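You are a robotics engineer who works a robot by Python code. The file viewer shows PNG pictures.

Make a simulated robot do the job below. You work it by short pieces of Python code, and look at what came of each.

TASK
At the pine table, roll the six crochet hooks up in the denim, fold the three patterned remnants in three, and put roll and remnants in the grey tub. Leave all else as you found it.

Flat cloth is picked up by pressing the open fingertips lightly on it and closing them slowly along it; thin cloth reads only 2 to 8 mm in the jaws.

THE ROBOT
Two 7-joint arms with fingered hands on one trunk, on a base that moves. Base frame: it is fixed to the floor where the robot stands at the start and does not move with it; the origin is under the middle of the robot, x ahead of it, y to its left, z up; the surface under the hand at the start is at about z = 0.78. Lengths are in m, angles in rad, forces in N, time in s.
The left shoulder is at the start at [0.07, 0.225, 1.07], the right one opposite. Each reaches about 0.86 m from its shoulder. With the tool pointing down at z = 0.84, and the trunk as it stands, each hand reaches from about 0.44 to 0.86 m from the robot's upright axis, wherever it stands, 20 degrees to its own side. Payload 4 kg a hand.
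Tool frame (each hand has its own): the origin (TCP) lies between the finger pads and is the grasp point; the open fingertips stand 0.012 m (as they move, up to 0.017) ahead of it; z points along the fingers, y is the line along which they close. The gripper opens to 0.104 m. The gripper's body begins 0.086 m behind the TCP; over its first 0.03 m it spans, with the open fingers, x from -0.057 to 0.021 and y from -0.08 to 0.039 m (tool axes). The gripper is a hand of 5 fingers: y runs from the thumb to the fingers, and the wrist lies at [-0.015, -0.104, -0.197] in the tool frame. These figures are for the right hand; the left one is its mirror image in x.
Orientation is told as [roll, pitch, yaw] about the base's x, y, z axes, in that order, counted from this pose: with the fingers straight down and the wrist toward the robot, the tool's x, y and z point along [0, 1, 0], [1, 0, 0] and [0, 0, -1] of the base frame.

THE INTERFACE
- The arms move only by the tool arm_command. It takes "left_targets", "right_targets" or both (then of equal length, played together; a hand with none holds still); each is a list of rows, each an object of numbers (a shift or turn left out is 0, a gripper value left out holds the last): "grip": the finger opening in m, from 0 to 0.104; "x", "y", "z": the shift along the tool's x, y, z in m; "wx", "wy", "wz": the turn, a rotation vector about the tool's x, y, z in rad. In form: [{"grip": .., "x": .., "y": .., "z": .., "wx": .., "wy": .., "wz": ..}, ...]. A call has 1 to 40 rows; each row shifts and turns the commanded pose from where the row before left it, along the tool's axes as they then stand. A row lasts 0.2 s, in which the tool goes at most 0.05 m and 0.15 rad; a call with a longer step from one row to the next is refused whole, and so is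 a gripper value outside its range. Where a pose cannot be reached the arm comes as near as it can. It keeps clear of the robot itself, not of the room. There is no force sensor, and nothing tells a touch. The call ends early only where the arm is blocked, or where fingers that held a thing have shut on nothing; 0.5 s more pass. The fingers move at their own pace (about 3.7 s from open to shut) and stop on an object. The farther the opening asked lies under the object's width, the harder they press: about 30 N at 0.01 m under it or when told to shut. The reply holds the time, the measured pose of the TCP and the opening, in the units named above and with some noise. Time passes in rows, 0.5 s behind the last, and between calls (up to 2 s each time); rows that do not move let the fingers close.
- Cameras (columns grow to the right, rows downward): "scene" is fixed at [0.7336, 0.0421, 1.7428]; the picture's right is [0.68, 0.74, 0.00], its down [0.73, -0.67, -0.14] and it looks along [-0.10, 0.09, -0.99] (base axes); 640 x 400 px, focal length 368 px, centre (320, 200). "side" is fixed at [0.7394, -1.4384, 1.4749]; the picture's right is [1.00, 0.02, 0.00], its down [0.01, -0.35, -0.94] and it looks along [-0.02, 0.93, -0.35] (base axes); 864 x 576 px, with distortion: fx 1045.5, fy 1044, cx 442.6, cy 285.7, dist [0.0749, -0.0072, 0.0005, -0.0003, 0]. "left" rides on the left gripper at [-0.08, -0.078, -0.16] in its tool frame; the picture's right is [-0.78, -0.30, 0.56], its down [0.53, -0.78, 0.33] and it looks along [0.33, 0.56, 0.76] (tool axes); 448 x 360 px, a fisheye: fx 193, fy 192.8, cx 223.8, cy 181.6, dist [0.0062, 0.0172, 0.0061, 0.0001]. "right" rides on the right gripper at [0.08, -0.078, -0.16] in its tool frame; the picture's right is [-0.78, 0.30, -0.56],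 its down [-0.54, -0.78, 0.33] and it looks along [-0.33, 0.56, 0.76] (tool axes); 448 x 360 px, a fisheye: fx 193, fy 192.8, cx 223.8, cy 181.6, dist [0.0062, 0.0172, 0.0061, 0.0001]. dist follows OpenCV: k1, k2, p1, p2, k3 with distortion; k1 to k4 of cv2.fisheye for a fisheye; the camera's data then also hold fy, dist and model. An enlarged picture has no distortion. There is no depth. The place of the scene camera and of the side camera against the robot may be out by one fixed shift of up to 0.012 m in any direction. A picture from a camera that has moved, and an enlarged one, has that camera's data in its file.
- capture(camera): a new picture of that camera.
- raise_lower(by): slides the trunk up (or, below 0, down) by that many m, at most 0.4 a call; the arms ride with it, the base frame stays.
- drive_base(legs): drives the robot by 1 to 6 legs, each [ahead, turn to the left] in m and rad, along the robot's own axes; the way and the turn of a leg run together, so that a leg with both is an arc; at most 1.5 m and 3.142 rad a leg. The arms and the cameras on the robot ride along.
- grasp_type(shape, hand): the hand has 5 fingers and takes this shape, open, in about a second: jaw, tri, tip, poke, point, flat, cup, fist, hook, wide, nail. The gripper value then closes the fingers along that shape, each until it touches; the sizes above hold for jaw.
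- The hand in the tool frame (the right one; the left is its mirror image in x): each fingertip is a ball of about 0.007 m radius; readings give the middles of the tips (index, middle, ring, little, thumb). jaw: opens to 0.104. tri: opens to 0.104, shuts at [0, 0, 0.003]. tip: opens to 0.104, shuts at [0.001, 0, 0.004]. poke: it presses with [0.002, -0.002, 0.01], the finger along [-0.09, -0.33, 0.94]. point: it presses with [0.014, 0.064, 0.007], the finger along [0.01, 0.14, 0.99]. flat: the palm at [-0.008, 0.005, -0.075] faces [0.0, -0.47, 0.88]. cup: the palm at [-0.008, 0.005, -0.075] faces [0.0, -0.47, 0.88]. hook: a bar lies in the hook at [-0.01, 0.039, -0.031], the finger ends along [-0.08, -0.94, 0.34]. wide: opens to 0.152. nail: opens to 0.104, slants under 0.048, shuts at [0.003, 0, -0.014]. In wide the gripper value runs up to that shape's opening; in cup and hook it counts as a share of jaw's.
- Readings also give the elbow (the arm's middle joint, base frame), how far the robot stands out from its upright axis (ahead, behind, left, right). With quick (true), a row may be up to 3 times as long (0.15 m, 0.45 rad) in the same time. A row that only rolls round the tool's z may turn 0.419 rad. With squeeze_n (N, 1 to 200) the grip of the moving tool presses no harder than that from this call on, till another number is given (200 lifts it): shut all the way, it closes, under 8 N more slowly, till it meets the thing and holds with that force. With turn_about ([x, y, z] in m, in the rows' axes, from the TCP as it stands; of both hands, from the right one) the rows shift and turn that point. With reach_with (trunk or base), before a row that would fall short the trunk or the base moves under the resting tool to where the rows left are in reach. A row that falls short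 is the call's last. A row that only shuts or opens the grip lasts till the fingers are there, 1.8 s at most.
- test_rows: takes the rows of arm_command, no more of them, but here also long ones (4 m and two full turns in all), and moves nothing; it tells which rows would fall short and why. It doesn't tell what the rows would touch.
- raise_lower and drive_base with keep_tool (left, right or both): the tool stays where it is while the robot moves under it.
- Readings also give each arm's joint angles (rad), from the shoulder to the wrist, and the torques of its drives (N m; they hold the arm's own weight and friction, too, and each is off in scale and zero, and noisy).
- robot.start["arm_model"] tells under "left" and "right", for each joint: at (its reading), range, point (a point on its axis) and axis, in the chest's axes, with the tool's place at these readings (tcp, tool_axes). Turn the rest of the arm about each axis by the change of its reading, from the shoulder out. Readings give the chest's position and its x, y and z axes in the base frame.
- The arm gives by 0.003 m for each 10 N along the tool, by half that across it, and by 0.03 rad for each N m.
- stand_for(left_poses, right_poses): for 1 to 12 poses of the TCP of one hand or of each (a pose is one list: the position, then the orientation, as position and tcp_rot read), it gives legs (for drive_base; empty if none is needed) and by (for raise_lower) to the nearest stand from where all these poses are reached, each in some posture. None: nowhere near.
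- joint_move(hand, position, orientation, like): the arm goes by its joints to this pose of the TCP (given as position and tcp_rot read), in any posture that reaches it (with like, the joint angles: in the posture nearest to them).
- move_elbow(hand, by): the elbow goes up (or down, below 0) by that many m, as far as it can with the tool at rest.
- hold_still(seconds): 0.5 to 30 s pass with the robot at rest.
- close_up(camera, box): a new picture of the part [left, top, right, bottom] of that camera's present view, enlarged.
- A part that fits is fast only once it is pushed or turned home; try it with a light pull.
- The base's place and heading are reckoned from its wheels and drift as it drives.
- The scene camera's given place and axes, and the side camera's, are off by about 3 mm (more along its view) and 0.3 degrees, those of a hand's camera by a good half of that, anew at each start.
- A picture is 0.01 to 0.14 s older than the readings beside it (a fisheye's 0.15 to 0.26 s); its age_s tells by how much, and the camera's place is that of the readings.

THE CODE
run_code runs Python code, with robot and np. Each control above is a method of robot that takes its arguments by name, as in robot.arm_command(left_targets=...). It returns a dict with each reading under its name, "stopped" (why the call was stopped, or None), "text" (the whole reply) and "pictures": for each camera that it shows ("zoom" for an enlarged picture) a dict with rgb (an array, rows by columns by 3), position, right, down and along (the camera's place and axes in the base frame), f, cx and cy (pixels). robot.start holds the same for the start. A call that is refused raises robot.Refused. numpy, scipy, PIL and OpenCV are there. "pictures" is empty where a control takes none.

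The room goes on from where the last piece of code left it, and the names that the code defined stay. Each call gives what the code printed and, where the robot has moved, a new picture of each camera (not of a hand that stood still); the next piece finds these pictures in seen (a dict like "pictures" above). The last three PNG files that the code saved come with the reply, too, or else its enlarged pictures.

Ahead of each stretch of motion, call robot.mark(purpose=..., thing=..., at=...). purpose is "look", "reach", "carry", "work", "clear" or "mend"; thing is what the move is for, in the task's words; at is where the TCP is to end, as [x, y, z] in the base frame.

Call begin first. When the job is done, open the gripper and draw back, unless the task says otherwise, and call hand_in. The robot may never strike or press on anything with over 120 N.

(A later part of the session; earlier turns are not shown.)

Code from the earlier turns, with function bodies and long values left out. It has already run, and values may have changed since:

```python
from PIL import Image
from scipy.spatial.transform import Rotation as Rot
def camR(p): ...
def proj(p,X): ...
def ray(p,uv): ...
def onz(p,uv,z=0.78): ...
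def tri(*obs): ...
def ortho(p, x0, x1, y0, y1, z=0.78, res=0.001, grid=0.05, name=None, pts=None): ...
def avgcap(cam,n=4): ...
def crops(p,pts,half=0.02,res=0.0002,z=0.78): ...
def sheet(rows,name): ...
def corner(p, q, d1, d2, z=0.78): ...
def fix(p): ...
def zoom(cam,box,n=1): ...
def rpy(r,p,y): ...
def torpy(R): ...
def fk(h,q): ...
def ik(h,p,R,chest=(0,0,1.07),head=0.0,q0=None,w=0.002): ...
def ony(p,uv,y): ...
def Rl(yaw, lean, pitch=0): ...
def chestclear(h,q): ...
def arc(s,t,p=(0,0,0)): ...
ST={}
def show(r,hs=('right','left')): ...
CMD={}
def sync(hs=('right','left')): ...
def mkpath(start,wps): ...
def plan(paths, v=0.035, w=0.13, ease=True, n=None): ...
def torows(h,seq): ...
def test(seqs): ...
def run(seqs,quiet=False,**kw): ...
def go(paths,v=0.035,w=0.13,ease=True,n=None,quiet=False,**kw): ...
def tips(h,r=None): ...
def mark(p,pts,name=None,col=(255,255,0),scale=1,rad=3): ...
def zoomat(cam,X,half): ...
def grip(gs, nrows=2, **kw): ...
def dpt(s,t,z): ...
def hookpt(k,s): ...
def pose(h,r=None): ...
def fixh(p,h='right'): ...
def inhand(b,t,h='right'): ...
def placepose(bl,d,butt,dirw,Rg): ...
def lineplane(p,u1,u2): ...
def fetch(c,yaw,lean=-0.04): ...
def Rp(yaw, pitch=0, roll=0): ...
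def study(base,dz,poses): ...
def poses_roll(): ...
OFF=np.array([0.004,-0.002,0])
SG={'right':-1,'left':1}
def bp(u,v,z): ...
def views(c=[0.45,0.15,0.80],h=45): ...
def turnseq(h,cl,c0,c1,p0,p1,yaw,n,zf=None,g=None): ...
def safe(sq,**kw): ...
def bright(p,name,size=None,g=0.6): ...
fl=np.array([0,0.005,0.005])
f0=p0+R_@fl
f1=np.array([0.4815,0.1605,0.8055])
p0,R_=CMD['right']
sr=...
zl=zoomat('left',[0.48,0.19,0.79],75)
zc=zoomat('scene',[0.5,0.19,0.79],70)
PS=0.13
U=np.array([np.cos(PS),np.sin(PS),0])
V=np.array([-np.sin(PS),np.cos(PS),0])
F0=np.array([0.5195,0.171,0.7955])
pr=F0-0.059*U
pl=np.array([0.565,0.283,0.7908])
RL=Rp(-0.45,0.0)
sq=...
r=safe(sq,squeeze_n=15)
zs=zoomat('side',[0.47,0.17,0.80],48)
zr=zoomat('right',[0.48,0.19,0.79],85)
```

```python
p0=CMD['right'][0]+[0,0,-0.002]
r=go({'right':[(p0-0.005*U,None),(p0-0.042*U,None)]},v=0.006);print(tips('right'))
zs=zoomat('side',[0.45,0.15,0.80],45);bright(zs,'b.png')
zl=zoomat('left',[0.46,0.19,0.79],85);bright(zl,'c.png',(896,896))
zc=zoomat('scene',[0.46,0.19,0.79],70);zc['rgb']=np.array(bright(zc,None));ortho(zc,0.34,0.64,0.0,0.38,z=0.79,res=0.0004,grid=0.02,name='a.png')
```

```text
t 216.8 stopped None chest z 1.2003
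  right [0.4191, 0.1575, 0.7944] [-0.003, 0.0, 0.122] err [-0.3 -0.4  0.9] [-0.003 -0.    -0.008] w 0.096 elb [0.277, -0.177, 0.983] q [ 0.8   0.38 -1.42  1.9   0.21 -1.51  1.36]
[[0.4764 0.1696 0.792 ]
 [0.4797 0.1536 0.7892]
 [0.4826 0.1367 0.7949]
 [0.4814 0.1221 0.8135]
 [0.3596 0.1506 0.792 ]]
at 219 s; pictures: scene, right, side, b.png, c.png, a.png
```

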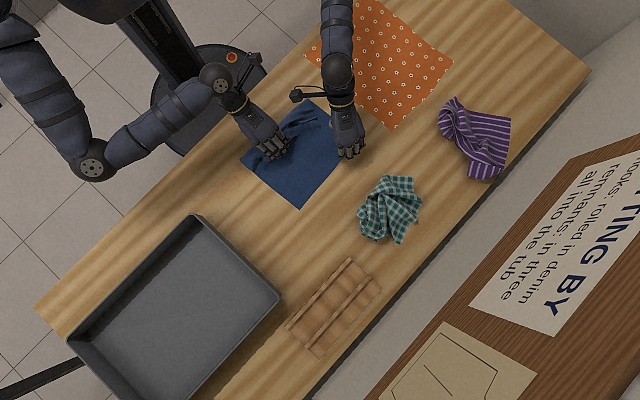

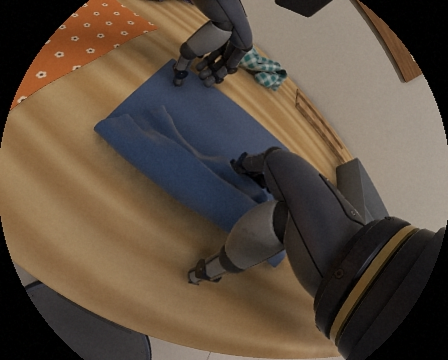

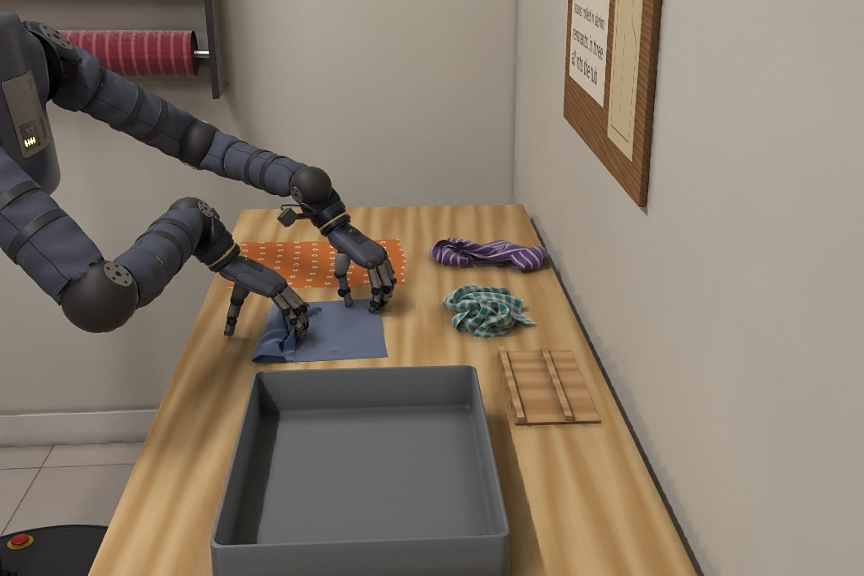

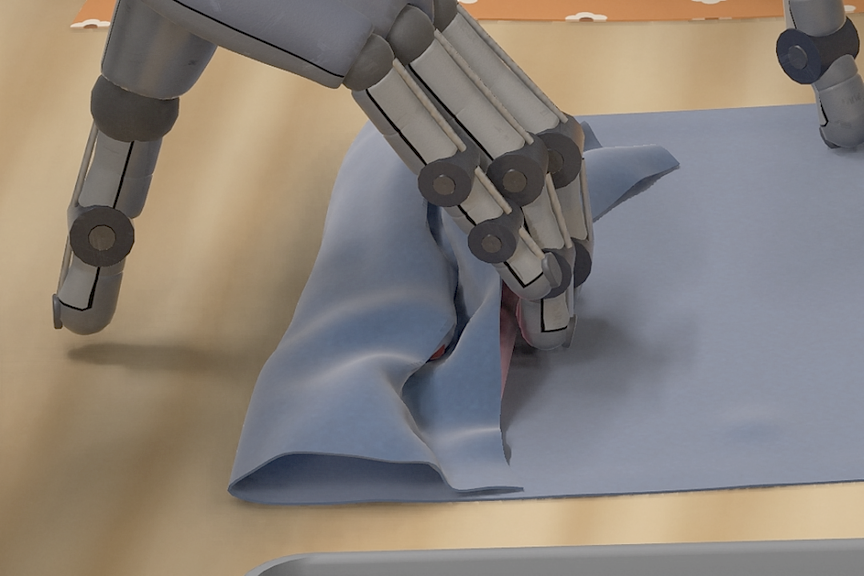

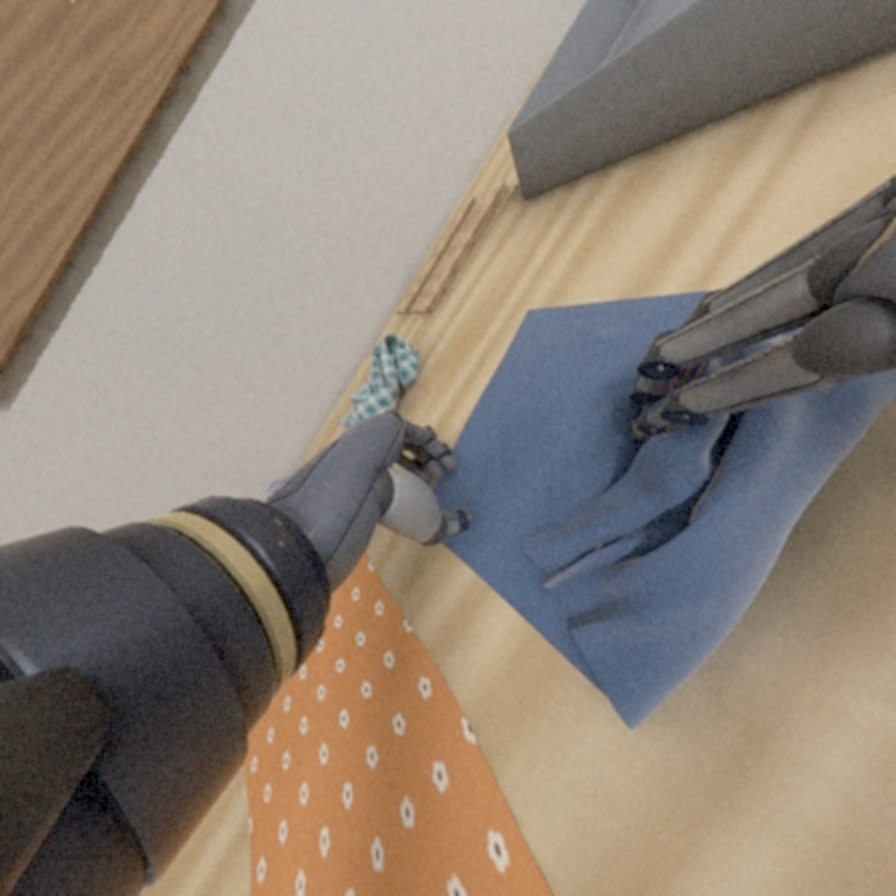

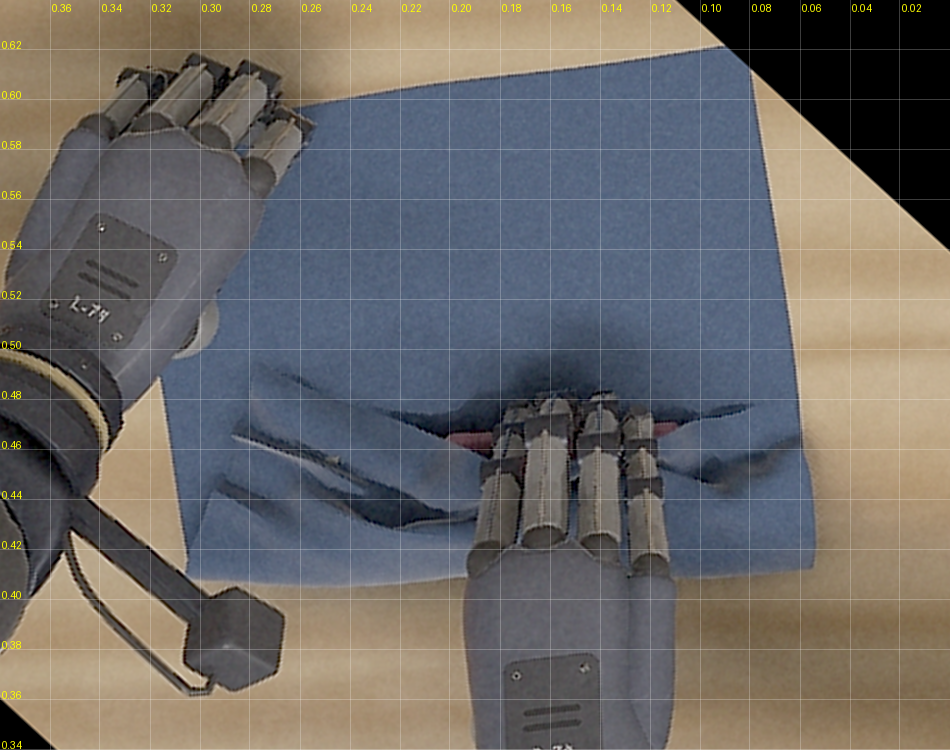

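```python
p0=CMD['right'][0]
r=go({'right':[(p0-0.024*U,None)]},v=0.006);print(tips('right'))
zs=zoomat('side',[0.43,0.15,0.80],45);bright(zs,'b.png')
zl=zoomat('left',[0.44,0.19,0.79],70);bright(zl,'c.png',(896,896))
zc=zoomat('scene',[0.46,0.19,0.79],70);zc['rgb']=np.array(bright(zc,None));ortho(zc,0.34,0.64,0.0,0.38,z=0.79,res=0.0004,grid=0.02,name='a.png')
```

```text
t 222.7 stopped None chest z 1.2003
  right [0.3961, 0.1544, 0.7942] [-0.003, 0.0, 0.122] err [ 0.5 -0.4  0.7] [-0.003 -0.    -0.008] w 0.0986 elb [0.269, -0.182, 0.977] q [ 0.76  0.39 -1.44  1.97  0.18 -1.55  1.39]
[[0.4546 0.1676 0.7907]
 [0.4567 0.1505 0.789 ]
 [0.4596 0.1336 0.7947]
 [0.4584 0.119  0.8133]
 [0.3371 0.1471 0.7932]]
at 225 s; pictures: scene, right, left, side, b.png, c.png, a.png
```

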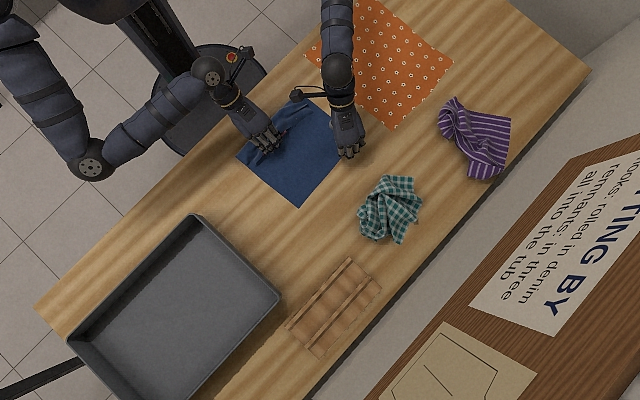

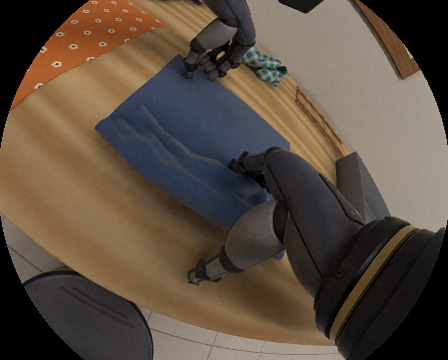

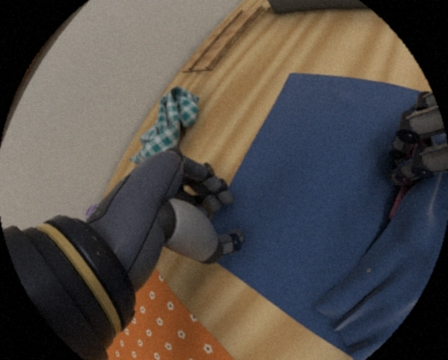

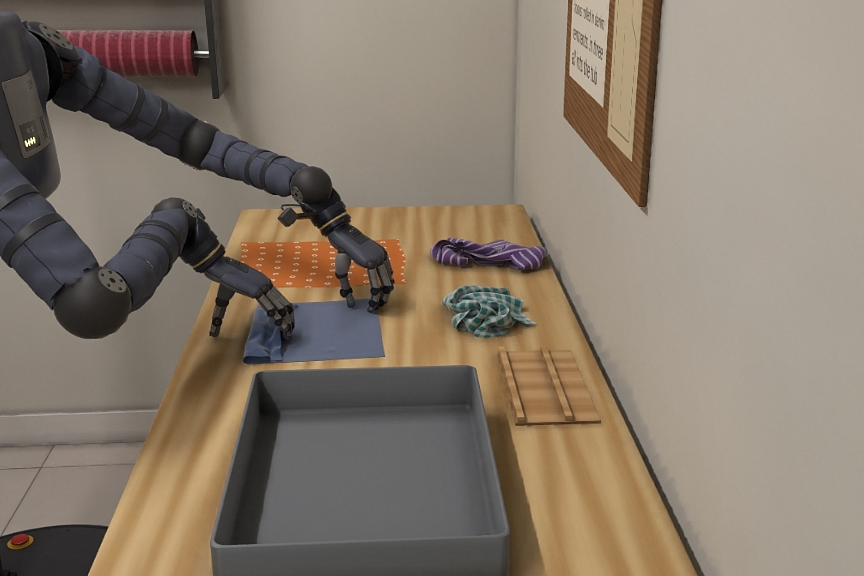

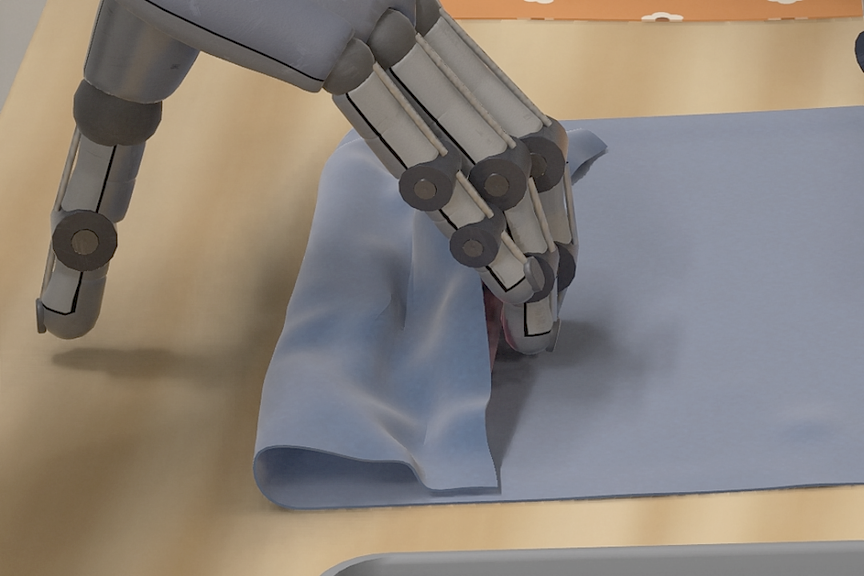

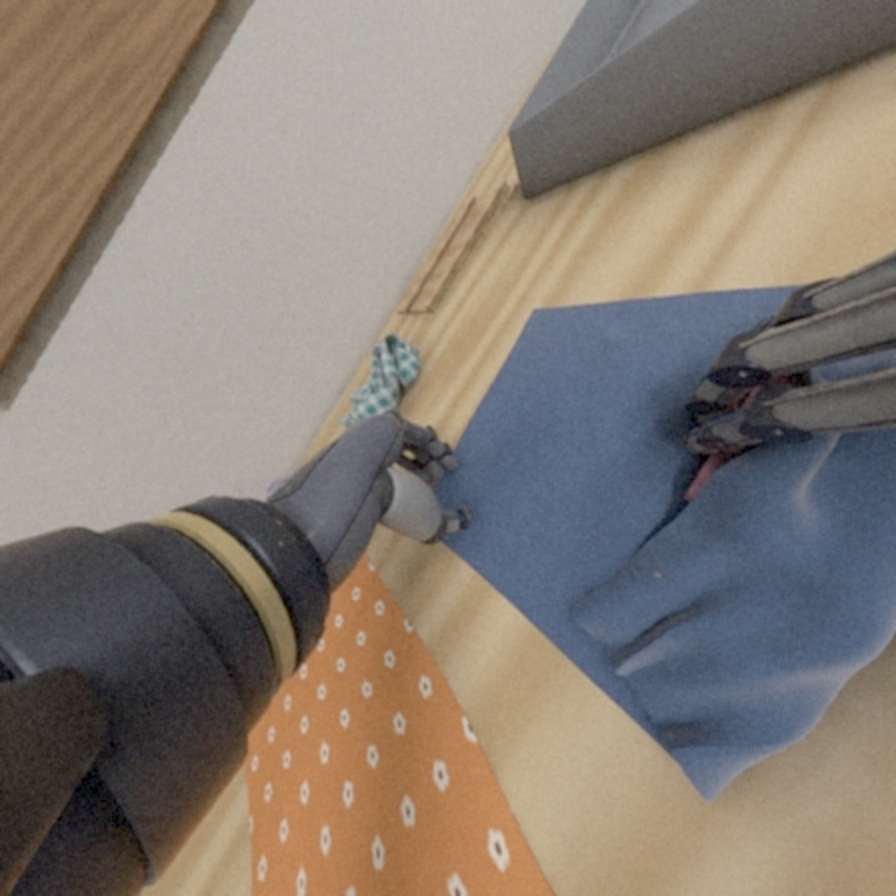

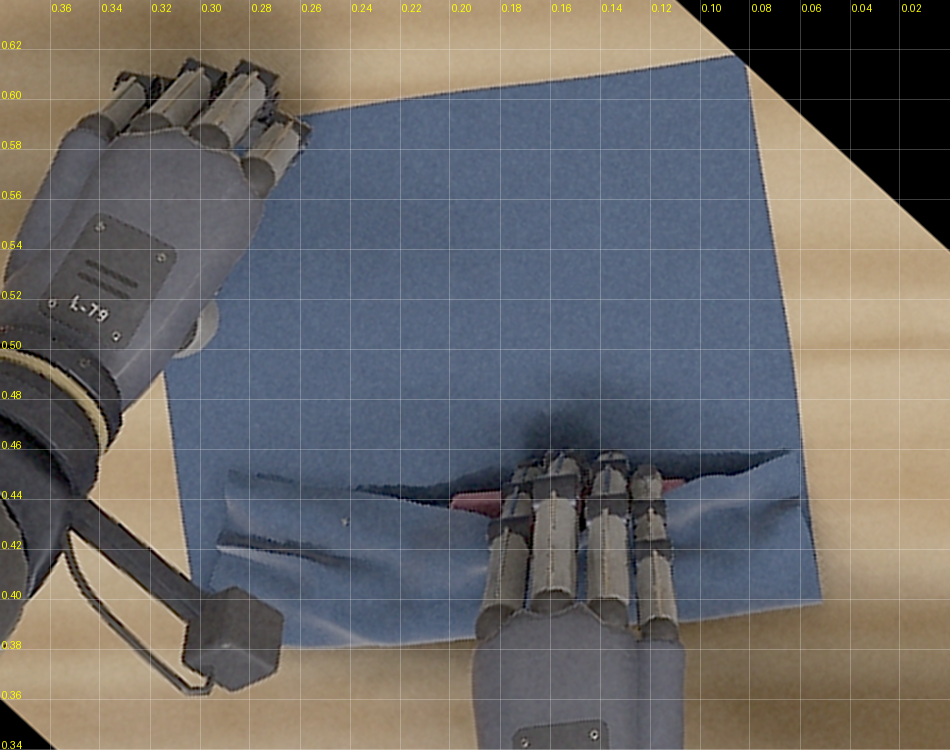

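```python
base=ST['r']['robot x, y, heading'];print(base)
PS=0.135
U=np.array([np.cos(PS),np.sin(PS),0]);V=np.array([-np.sin(PS),np.cos(PS),0])
zc=zoomat('scene',[0.6,0.2,0.79],60)
FR=corner(zc,(0.617,0.082),-U[:2],V[:2],z=0.782);print(FR)
def Rs(h,lean=0.0,pitch=0.0,dy=0.0):
    # hand pointing inward; lean<0: fingers point forward
    yaw=PS-SG[h]*(np.pi/2+dy)
    return Rot.from_rotvec(V*lean).as_matrix()@Rp(yaw,pitch)
print(Rs('right',-0.5)[:,2],Rs('left',-0.5)[:,2])
for dz in (0.13,0.05):
    print(dz);study(base,dz,{h:[('pinch',np.array([0.587,0.207,0.79])+SG[h]*0.11*V,Rs(h)),('top',np.array([0.45,0.19,0.92])+SG[h]*0.095*V,Rs(h,-0.35)),('end',np.array([0.345,0.175,0.80])+SG[h]*0.095*V,Rs(h,-0.6))] for h in SG})
```

```text
[-0.0338, 0.1365, 0.051]
[0.6185 0.0842 0.782 ]
[ 0.4751  0.0645 -0.8776] [ 0.4751  0.0645 -0.8776]
0.13
   right pinch [ 1.06  0.14 -0.94  0.56  1.51 -1.3  -1.48] err 0.0 0.0 clear 0.24 elbz 1.05
   right top [ 0.74  0.61 -0.79  1.95  1.18 -1.26 -0.81] err 0.0 0.0 clear 0.25 elbz 1.0
   right end [ 0.16  0.77 -0.84  2.2   0.62 -0.81 -0.85] err 0.0 0.0 clear 0.17 elbz 0.96
   left pinch [ 0.87  0.36 -0.73  0.92  1.36 -1.33 -1.28] err 0.0 0.0 clear 0.25 elbz 1.01
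   left top [ 0.53  0.68 -0.56  2.09  1.09 -1.33 -0.74] err 0.0 0.0 clear 0.24 elbz 0.98
   left end [-0.12  0.74 -0.6   2.29  0.49 -0.85 -0.82] err 0.0 0.0 clear 0.15 elbz 0.95
0.05
   right pinch [ 1.13  0.24 -0.96  0.81  1.54 -1.39 -1.28] err 0.0 0.0 clear 0.26 elbz 0.99
   right top [ 0.95  0.63 -0.81  1.99  1.32 -1.35 -0.69] err 0.0 0.0 clear 0.27 elbz 0.97
   right end [ 0.38  0.85 -0.89  2.38  0.7  -0.97 -0.66] err 0.0 0.0 clear 0.16 elbz 0.91
   left pinch [ 0.94  0.42 -0.72  1.1   1.39 -1.44 -1.12] err 0.0 0.0 clear 0.27 elbz 0.95
   left top [ 0.74  0.7  -0.56  2.13  1.23 -1.46 -0.61] err 0.0 0.0 clear 0.26 elbz 0.94
   left end [ 0.38  1.02 -0.97  2.46  0.51 -0.89 -0.36] err 0.004 0.01 clear 0.14 elbz 0.95
at 227 s; pictures: 380_zoom.png
```

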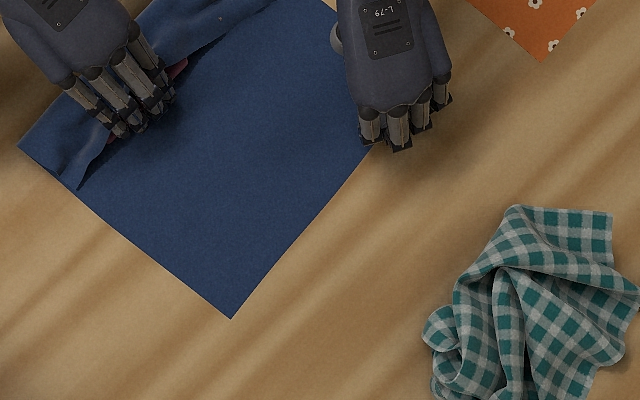

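```python
CR=np.array([0.6185,0.0842,0])+OFF;CL=np.array([0.581,0.337,0])+OFF
# TCP so that thumb (0.025 behind TCP) is 7 mm outside the side edge
PP={'right':CR-0.014*U+0.018*V+[0,0,0.806],'left':CL-0.014*U-0.018*V+[0,0,0.806]}
robot.mark(purpose='reach',thing='denim',at=PP['right'].tolist())
p0=CMD['right'][0];q0=CMD['left'][0]
sq=plan({'right':[(p0+0.014*U+[0,0,0.008],None,0.104),(p0+0.035*U+[0,-0.005,0.06],Rp(0.25,0),0.036),(PP['right']+[-0.03,0,0.05],Rs('right'),0.036),(PP['right'],None)],
 'left':[(q0+[0,0,0.015],None,0.036),(q0+[0,0.015,0.04],Rp(-0.65,0)),(PP['left']+[0,0,0.035],Rs('left')),(PP['left'],None)]},v=[0.01,0.025,0.03,0.018],w=0.14)
r=safe(sq);print(len(sq['right']),tips('right'),tips('left'))
zr=zoomat('right',PP['right'],50);zl=zoomat('left',PP['left'],50)
zs=zoomat('side',[0.58,0.2,0.80],48)
def foot(h): 
    T=tips(h).copy();T[:,2]=0.782;return T
sheet([[mark(zl,foot('left'),scale=1.6),mark(fixh(zr),foot('right'),scale=1.6)]],'b.png')
mark(zs,np.r_[tips('right'),tips('left')]-OFF,'c.png')
```

```text
t 231.8 stopped None chest z 1.2016
  right [0.6061, 0.0975, 0.8066] [0.003, 0.0, 1.698] err [-0.1 -0.7  0.6] [-0.     0.003 -0.008] w 0.0351 elb [0.351, -0.107, 1.077] q [ 1.16  0.17 -1.24  0.55  1.81 -1.24 -1.47]
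  left [0.5746, 0.3141, 0.8056] [-0.005, 0.0, -1.435] err [ 1.  -1.2 -0.4] [-0.001  0.005  0.001] w 0.0351 elb [0.28, 0.505, 1.047] q [ 1.    0.45 -1.05  0.94  1.63 -1.21 -1.25]
19 [[0.597  0.1211 0.8029]
 [0.6143 0.1241 0.8034]
 [0.6302 0.1263 0.8066]
 [0.6456 0.1301 0.818 ]
 [0.609  0.0721 0.8037]] [[0.5727 0.2884 0.8015]
 [0.5895 0.2902 0.8016]
 [0.6059 0.292  0.8048]
 [0.6214 0.2931 0.8177]
 [0.5707 0.3395 0.8024]]
at 232 s; pictures: scene, right, left, side, b.png, c.png
```

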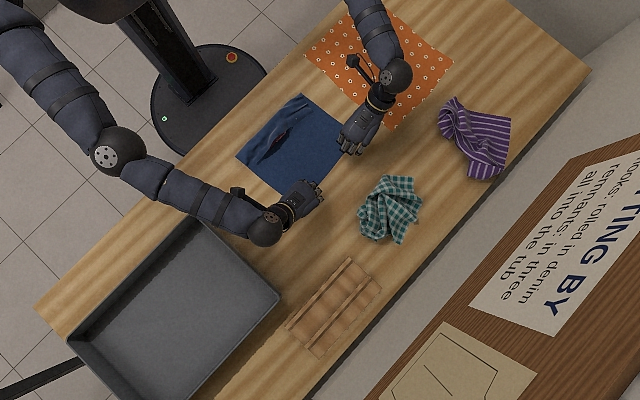

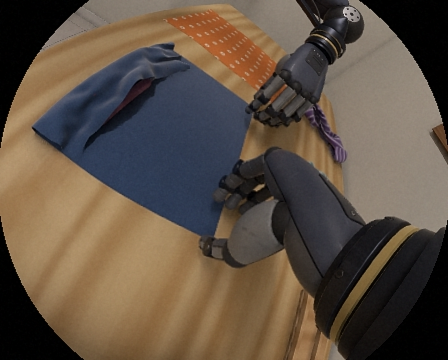

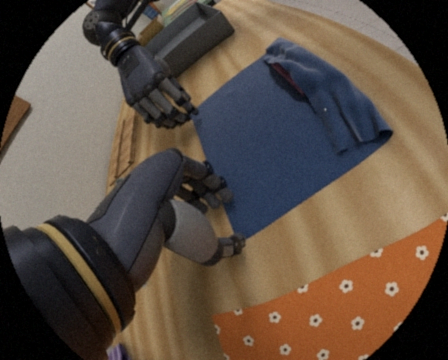

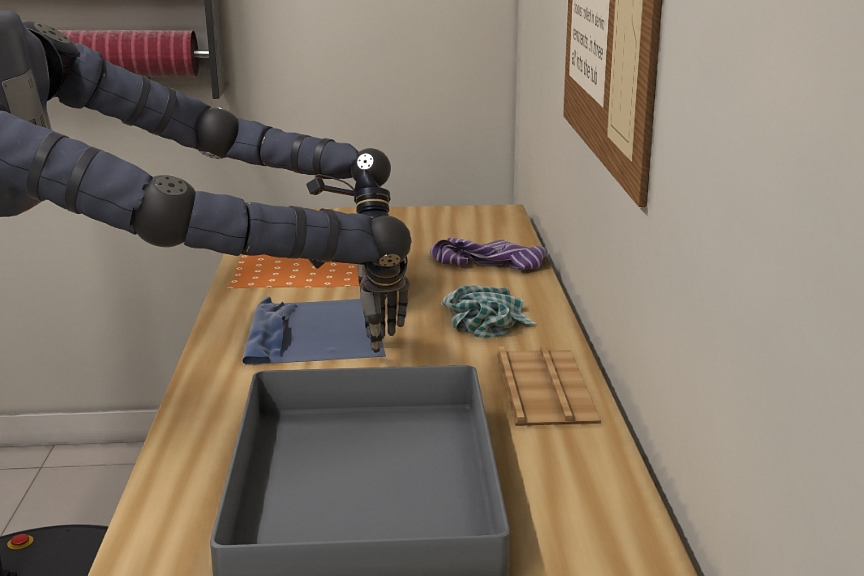

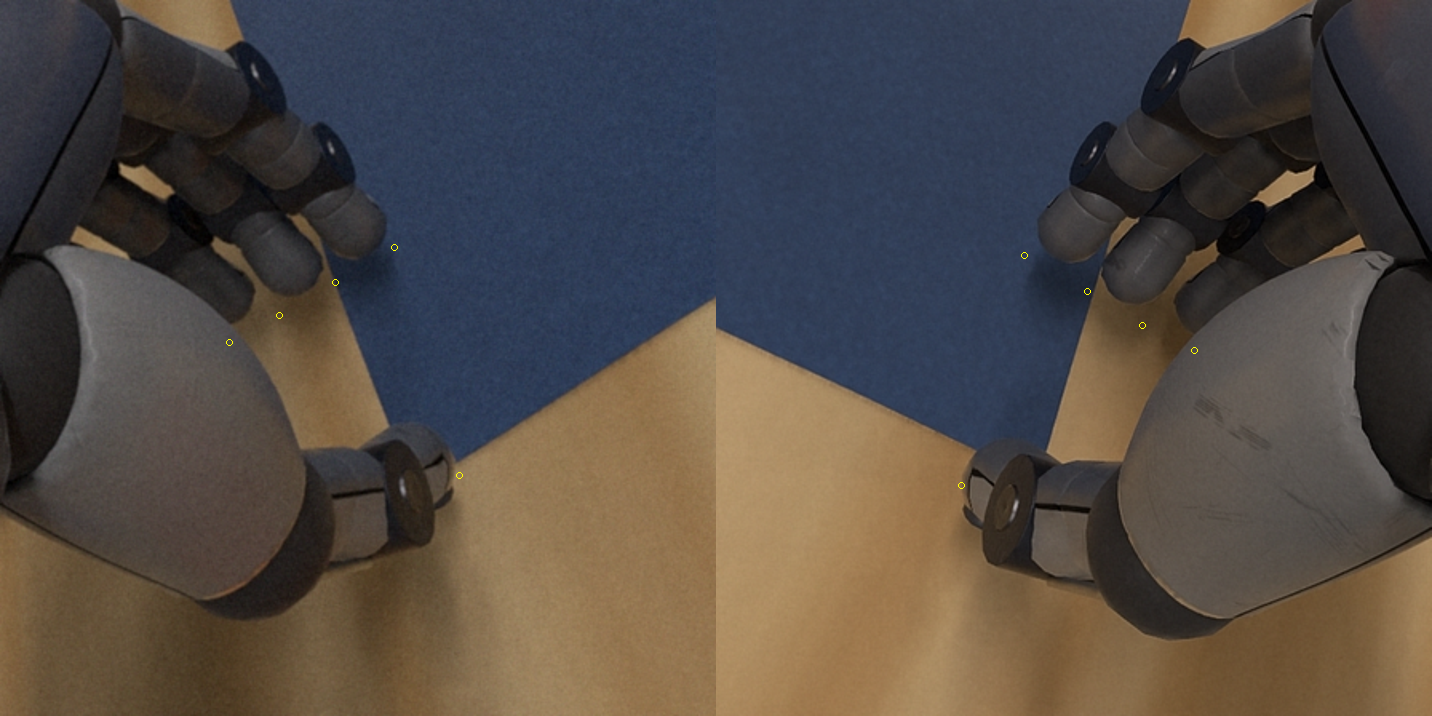

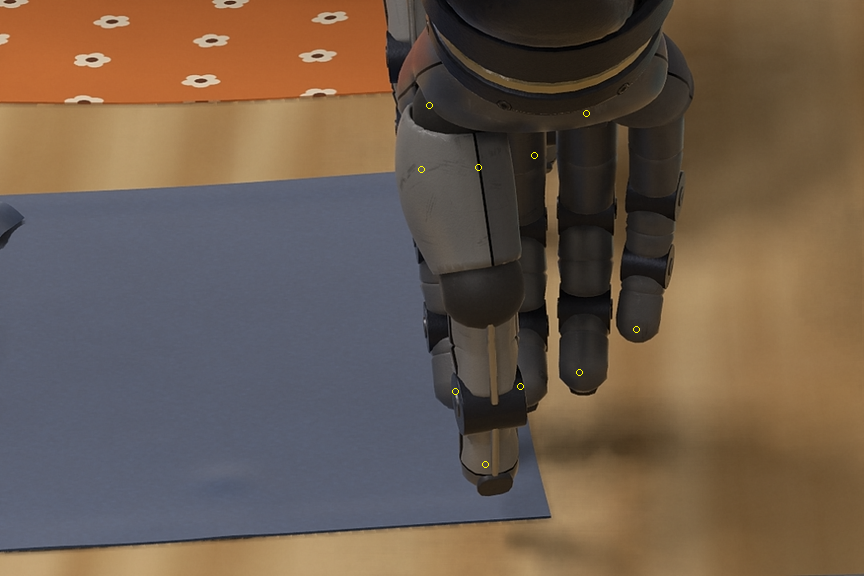

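```python
def edgepinch(P,g0,adv=None,n=None,**kw):
    # hands already pressed down at P; close with the fingers staying put
    n=n or int(np.ceil(g0/0.028/0.2))+2;seq={}
    for h in P:
        p0,R_=CMD[h];a=g0/2 if adv is None else adv
        seq[h]=[(p0+R_[:,1]*[1,1,0]*a*min(1,(i+0.7)/(g0/0.028/0.2)),R_,0.0) for i in range(n)]
    r=run(seq,**kw)
    for h in P:
        T=np.array(r[h+'_fingertips']);print(h,'index-thumb',np.linalg.norm(T[0]-T[4]).round(4),'middle-thumb',np.linalg.norm(T[1]-T[4]).round(4),T[[0,1,4]].tolist())
    return r
PP['left']=PP['left']+0.0045*V-0.003*U;PP['right']=PP['right']-0.001*V
r=go({h:[(np.r_[PP[h][:2],0.797],None),(np.r_[PP[h][:2],0.7888],Rs(h,0,0.003))] for h in SG},v=[0.006,0.004],ease=False)
robot.mark(purpose='work',thing='denim',at=(PP['right']+0.018*V).tolist())
r=edgepinch(PP,0.036,squeeze_n=25)
zr=zoomat('right',CMD['right'][0],45);zl=zoomat('left',CMD['left'][0],45)
sheet([[bright(zl,None,(672,672)),bright(zr,None,(672,672))]],'b.png')
zs=zoomat('side',[0.59,0.1,0.79],25);bright(zs,'c.png')
```

```text
t 233.0 stopped None chest z 1.2011
  right [0.606, 0.0967, 0.7923] [0.0, 0.0, 1.697] err [-0.3 -0.5  3.5] [ 0.003  0.    -0.009] w 0.0351 elb [0.35, -0.096, 1.073] q [ 1.15  0.14 -1.23  0.48  1.81 -1.23 -1.53]
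  left [0.5709, 0.318, 0.7918] [-0.002, -0.004, -1.433] err [ 0.9 -1.3  3. ] [-0.007  0.001  0.003] w 0.0362 elb [0.278, 0.506, 1.044] q [ 1.    0.45 -1.08  0.92  1.67 -1.18 -1.28]
t 235.3 stopped None chest z 1.2009
  right [0.6037, 0.1152, 0.7918] [-0.005, 0.003, 1.707] err [-0.2  0.2  3. ] [ 0.001 -0.005  0.001] w 0.0 elb [0.35, -0.084, 1.073] q [ 1.15  0.1  -1.23  0.46  1.79 -1.22 -1.52]
  left [0.5727, 0.3014, 0.7926] [-0.002, 0.002, -1.433] err [ 0.3 -0.1  3.8] [-0.001  0.002  0.003] w 0.0 elb [0.283, 0.497, 1.043] q [ 1.    0.42 -1.09  0.92  1.65 -1.17 -1.25]
right index-thumb 0.0092 middle-thumb 0.0095 [[0.0056, -0.0001, 0.0037], [-0.0125, 0.0019, 0.0025], [-0.0031, 0.0019, 0.0014]]
left index-thumb 0.0127 middle-thumb 0.0142 [[-0.0081, -0.0005, 0.0031], [0.0122, 0.0002, 0.0036], [0.0013, -0.0089, 0.0043]]
at 236 s; pictures: scene, right, left, side, b.png, c.png
```

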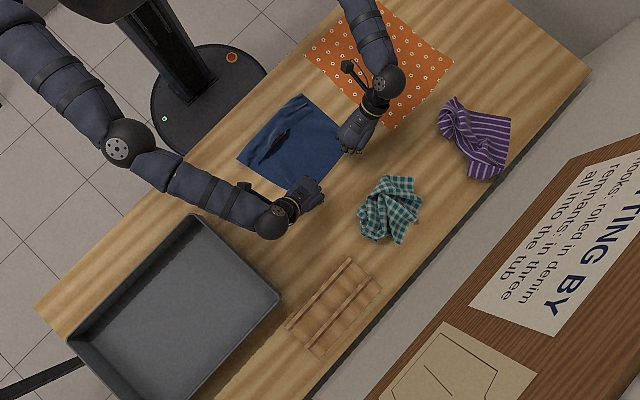

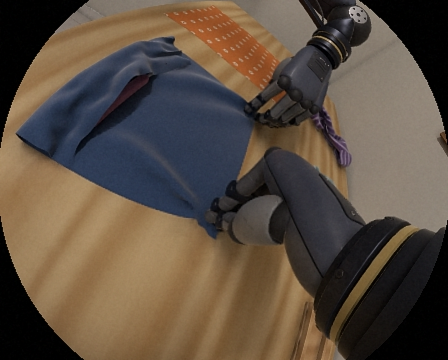

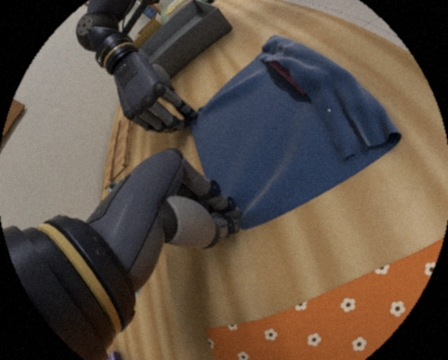

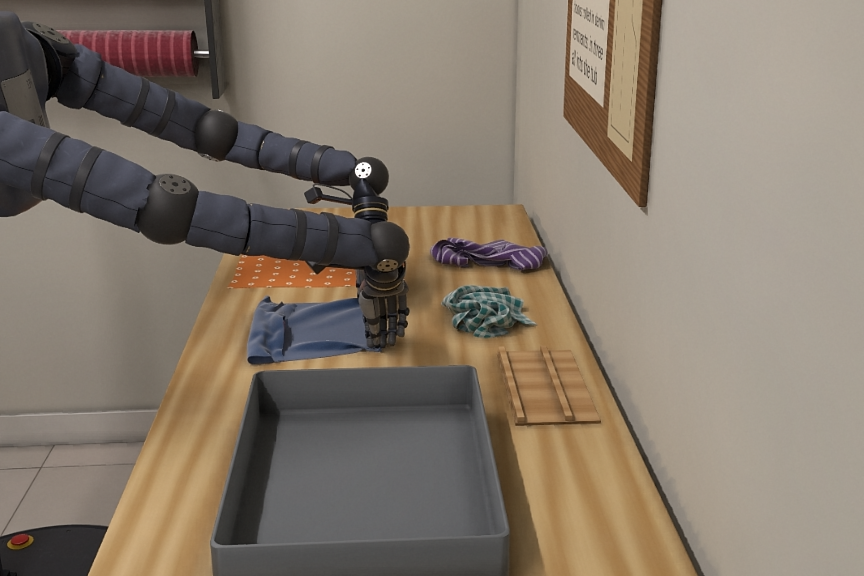

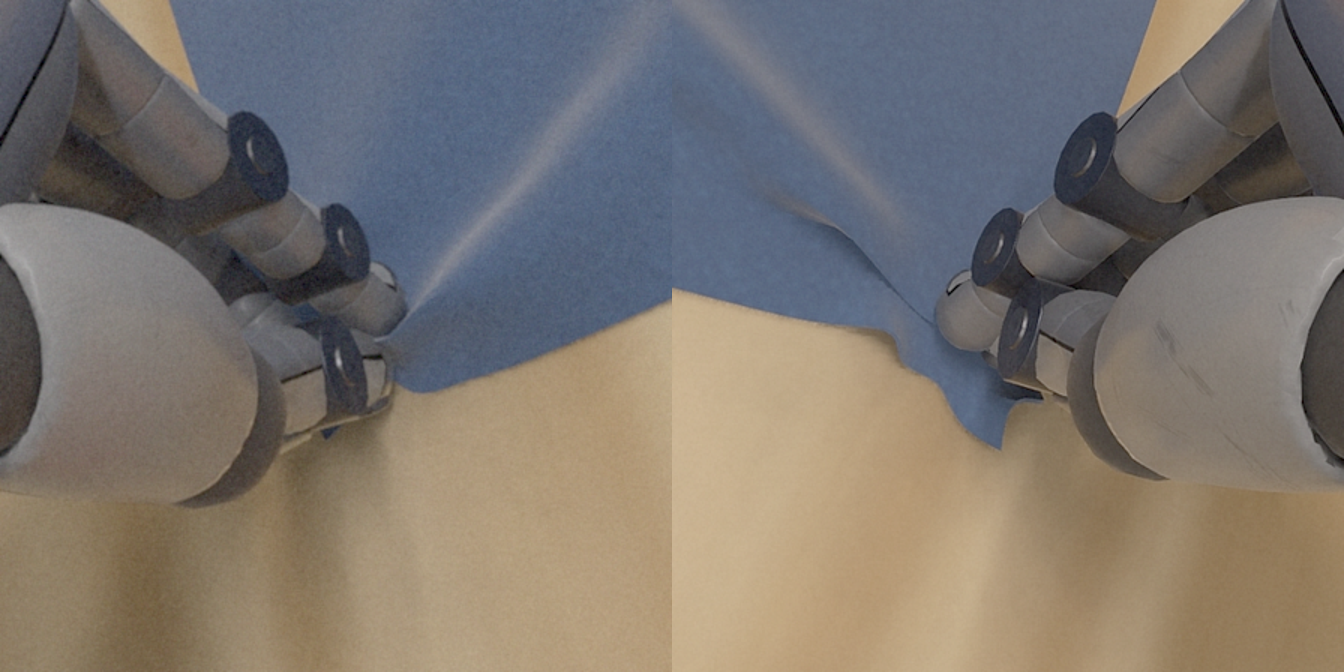

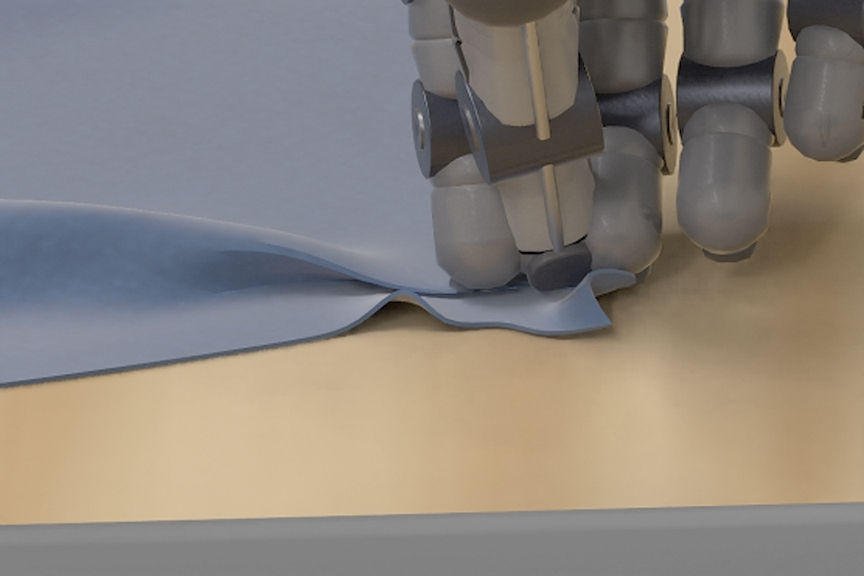

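```python
robot.mark(purpose='mend',thing='denim',at=(CMD['right'][0]-0.008*U-0.01*V).tolist())
p0,R_=CMD['right']
r=run({'right':[(p0+[0,0,0.005],R_,0.0),(p0+[0,0,0.011],R_,0.036)]+[(p0+[0,0,0.016]-(0.008*U+0.012*V)*u,R_,0.036) for u in (0.15,0.35,0.55,0.75,0.9,1)]})
print(tips('right'))
zr=zoomat('right',CMD['right'][0],45);zl=zoomat('left',CMD['right'][0],25)
sheet([[bright(zl,None,(672,672)),mark(fixh(zr),foot('right'),scale=1.5)]],'b.png')
zs=zoomat('side',[0.59,0.1,0.79],25);bright(zs,'c.png')
```

```text
t 238.9 stopped None chest z 1.2011
  right [0.5977, 0.1018, 0.8056] [-0.002, 0.004, 1.705] err [ 0.1 -0.2  0.8] [-0.001 -0.002 -0.001] w 0.0351 elb [0.35, -0.119, 1.075] q [ 1.16  0.21 -1.29  0.64  1.83 -1.2  -1.43]
[[0.5876 0.1258 0.8017]
 [0.6058 0.1284 0.8022]
 [0.6212 0.1302 0.805 ]
 [0.6362 0.1355 0.8179]
 [0.6012 0.076  0.8022]]
at 242 s; pictures: scene, right, side, b.png, c.png
```

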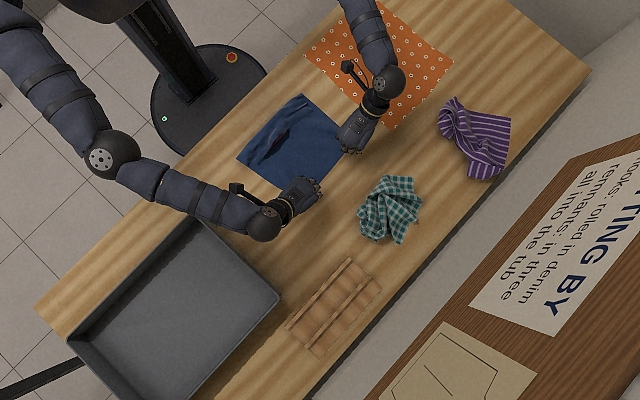

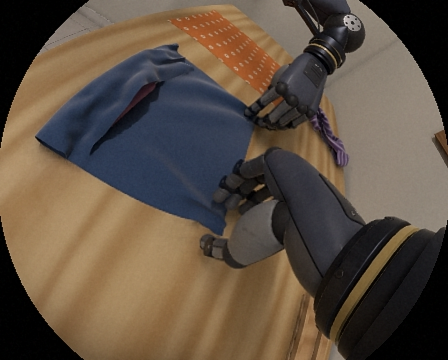

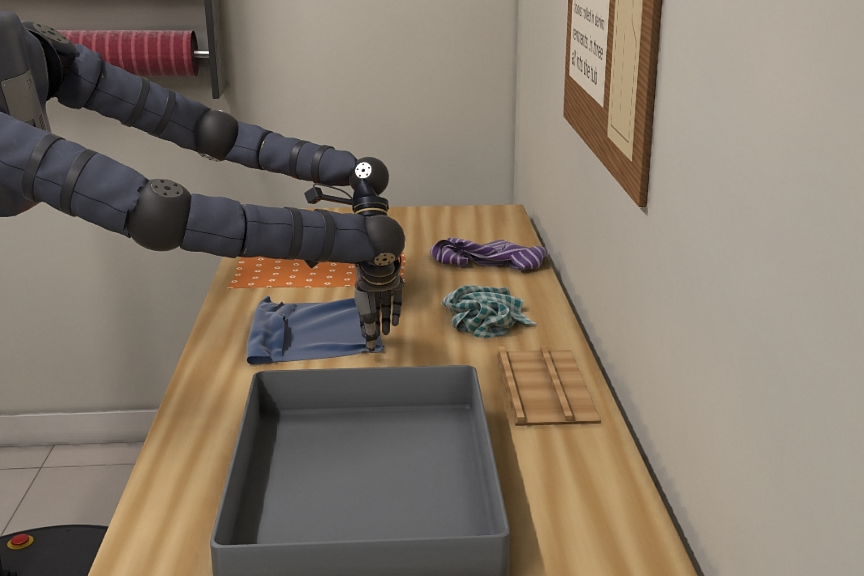

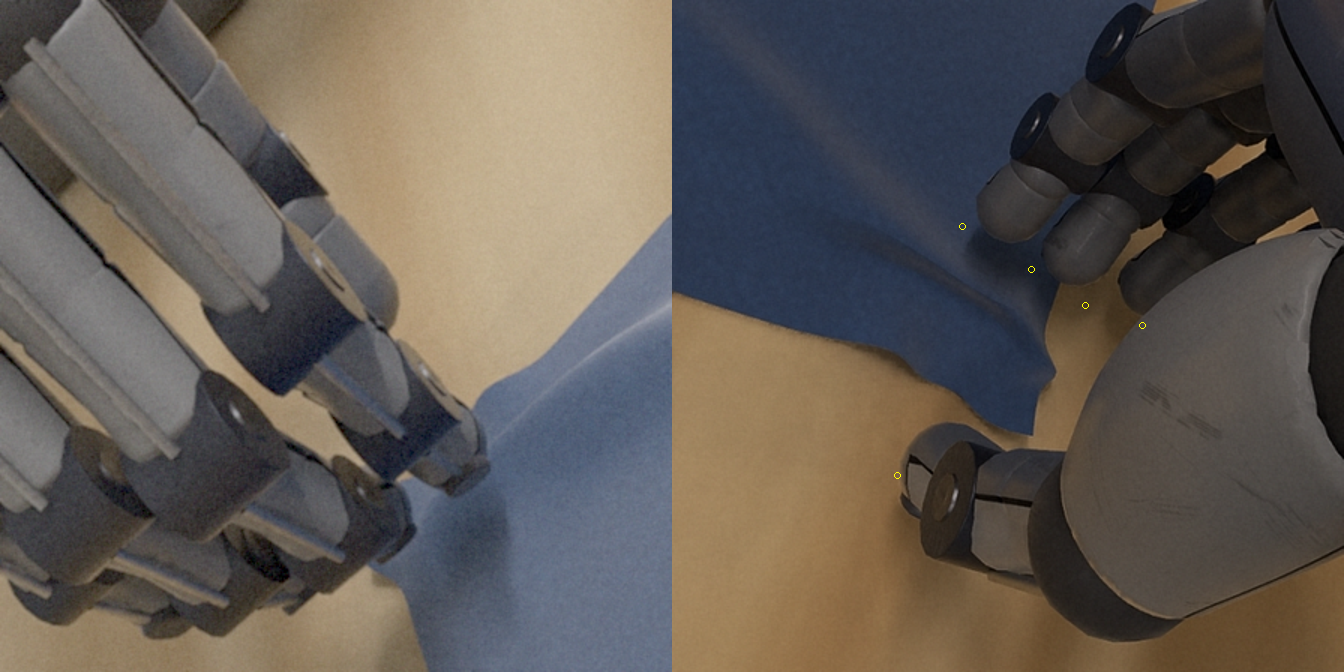

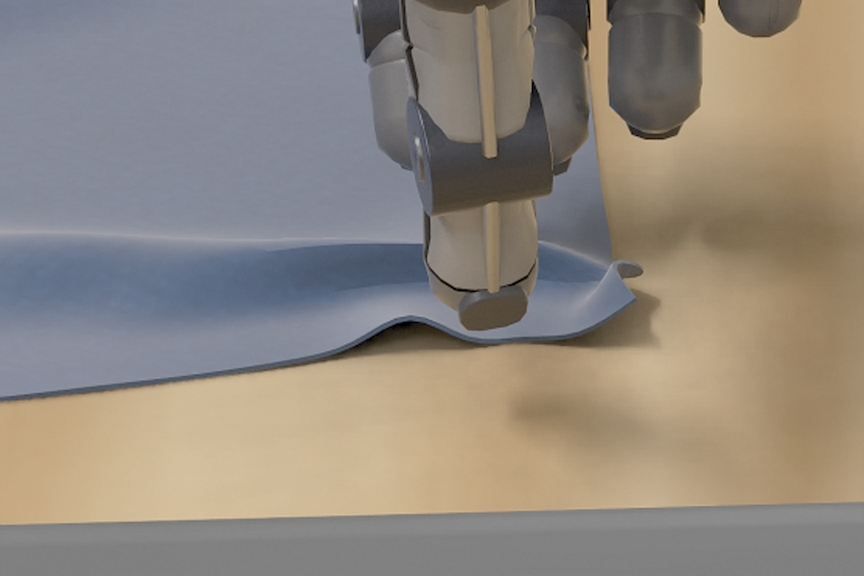

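```python
p1=CMD['right'][0]+0.010*V
r=go({'right':[(np.r_[p1[:2],0.799],None),(np.r_[p1[:2],0.7875],Rs('right',0,-0.018))]},v=[0.006,0.004],ease=False)
print(tips('right'))
zs=zoomat('side',[0.59,0.1,0.79],25);bright(zs,'a.png')
r=edgepinch(['right'],0.036)
zr=zoomat('right',CMD['right'][0],45);bright(zr,'b.png',(672,672))
zs=zoomat('side',[0.59,0.1,0.79],25);bright(zs,'c.png')
```

```text
t 245.5 stopped None chest z 1.2013
  right [0.5969, 0.1117, 0.7923] [-0.002, -0.014, 1.703] err [ 0.6 -0.2  4.8] [-0.004 -0.003 -0.003] w 0.0357 elb [0.348, -0.102, 1.07] q [ 1.14  0.16 -1.27  0.56  1.83 -1.19 -1.48]
[[0.5868 0.1358 0.7888]
 [0.6051 0.1384 0.7894]
 [0.6205 0.1401 0.7921]
 [0.6355 0.1451 0.8051]
 [0.6003 0.086  0.7884]]
t 248.7 stopped None chest z 1.2012
  right [0.5954, 0.128, 0.7938] [-0.003, -0.009, 1.703] err [ 1.6 -1.8  6.3] [-0.009 -0.004 -0.003] w 0.0 elb [0.349, -0.092, 1.07] q [ 1.14  0.12 -1.27  0.55  1.82 -1.18 -1.46]
right index-thumb 0.0151 middle-thumb 0.0167 [[0.0064, 0.0002, 0.0043], [-0.0103, -0.0001, 0.0039], [-0.0002, -0.0134, 0.0046]]
at 250 s; pictures: scene, right, side, a.png, b.png, c.png
```

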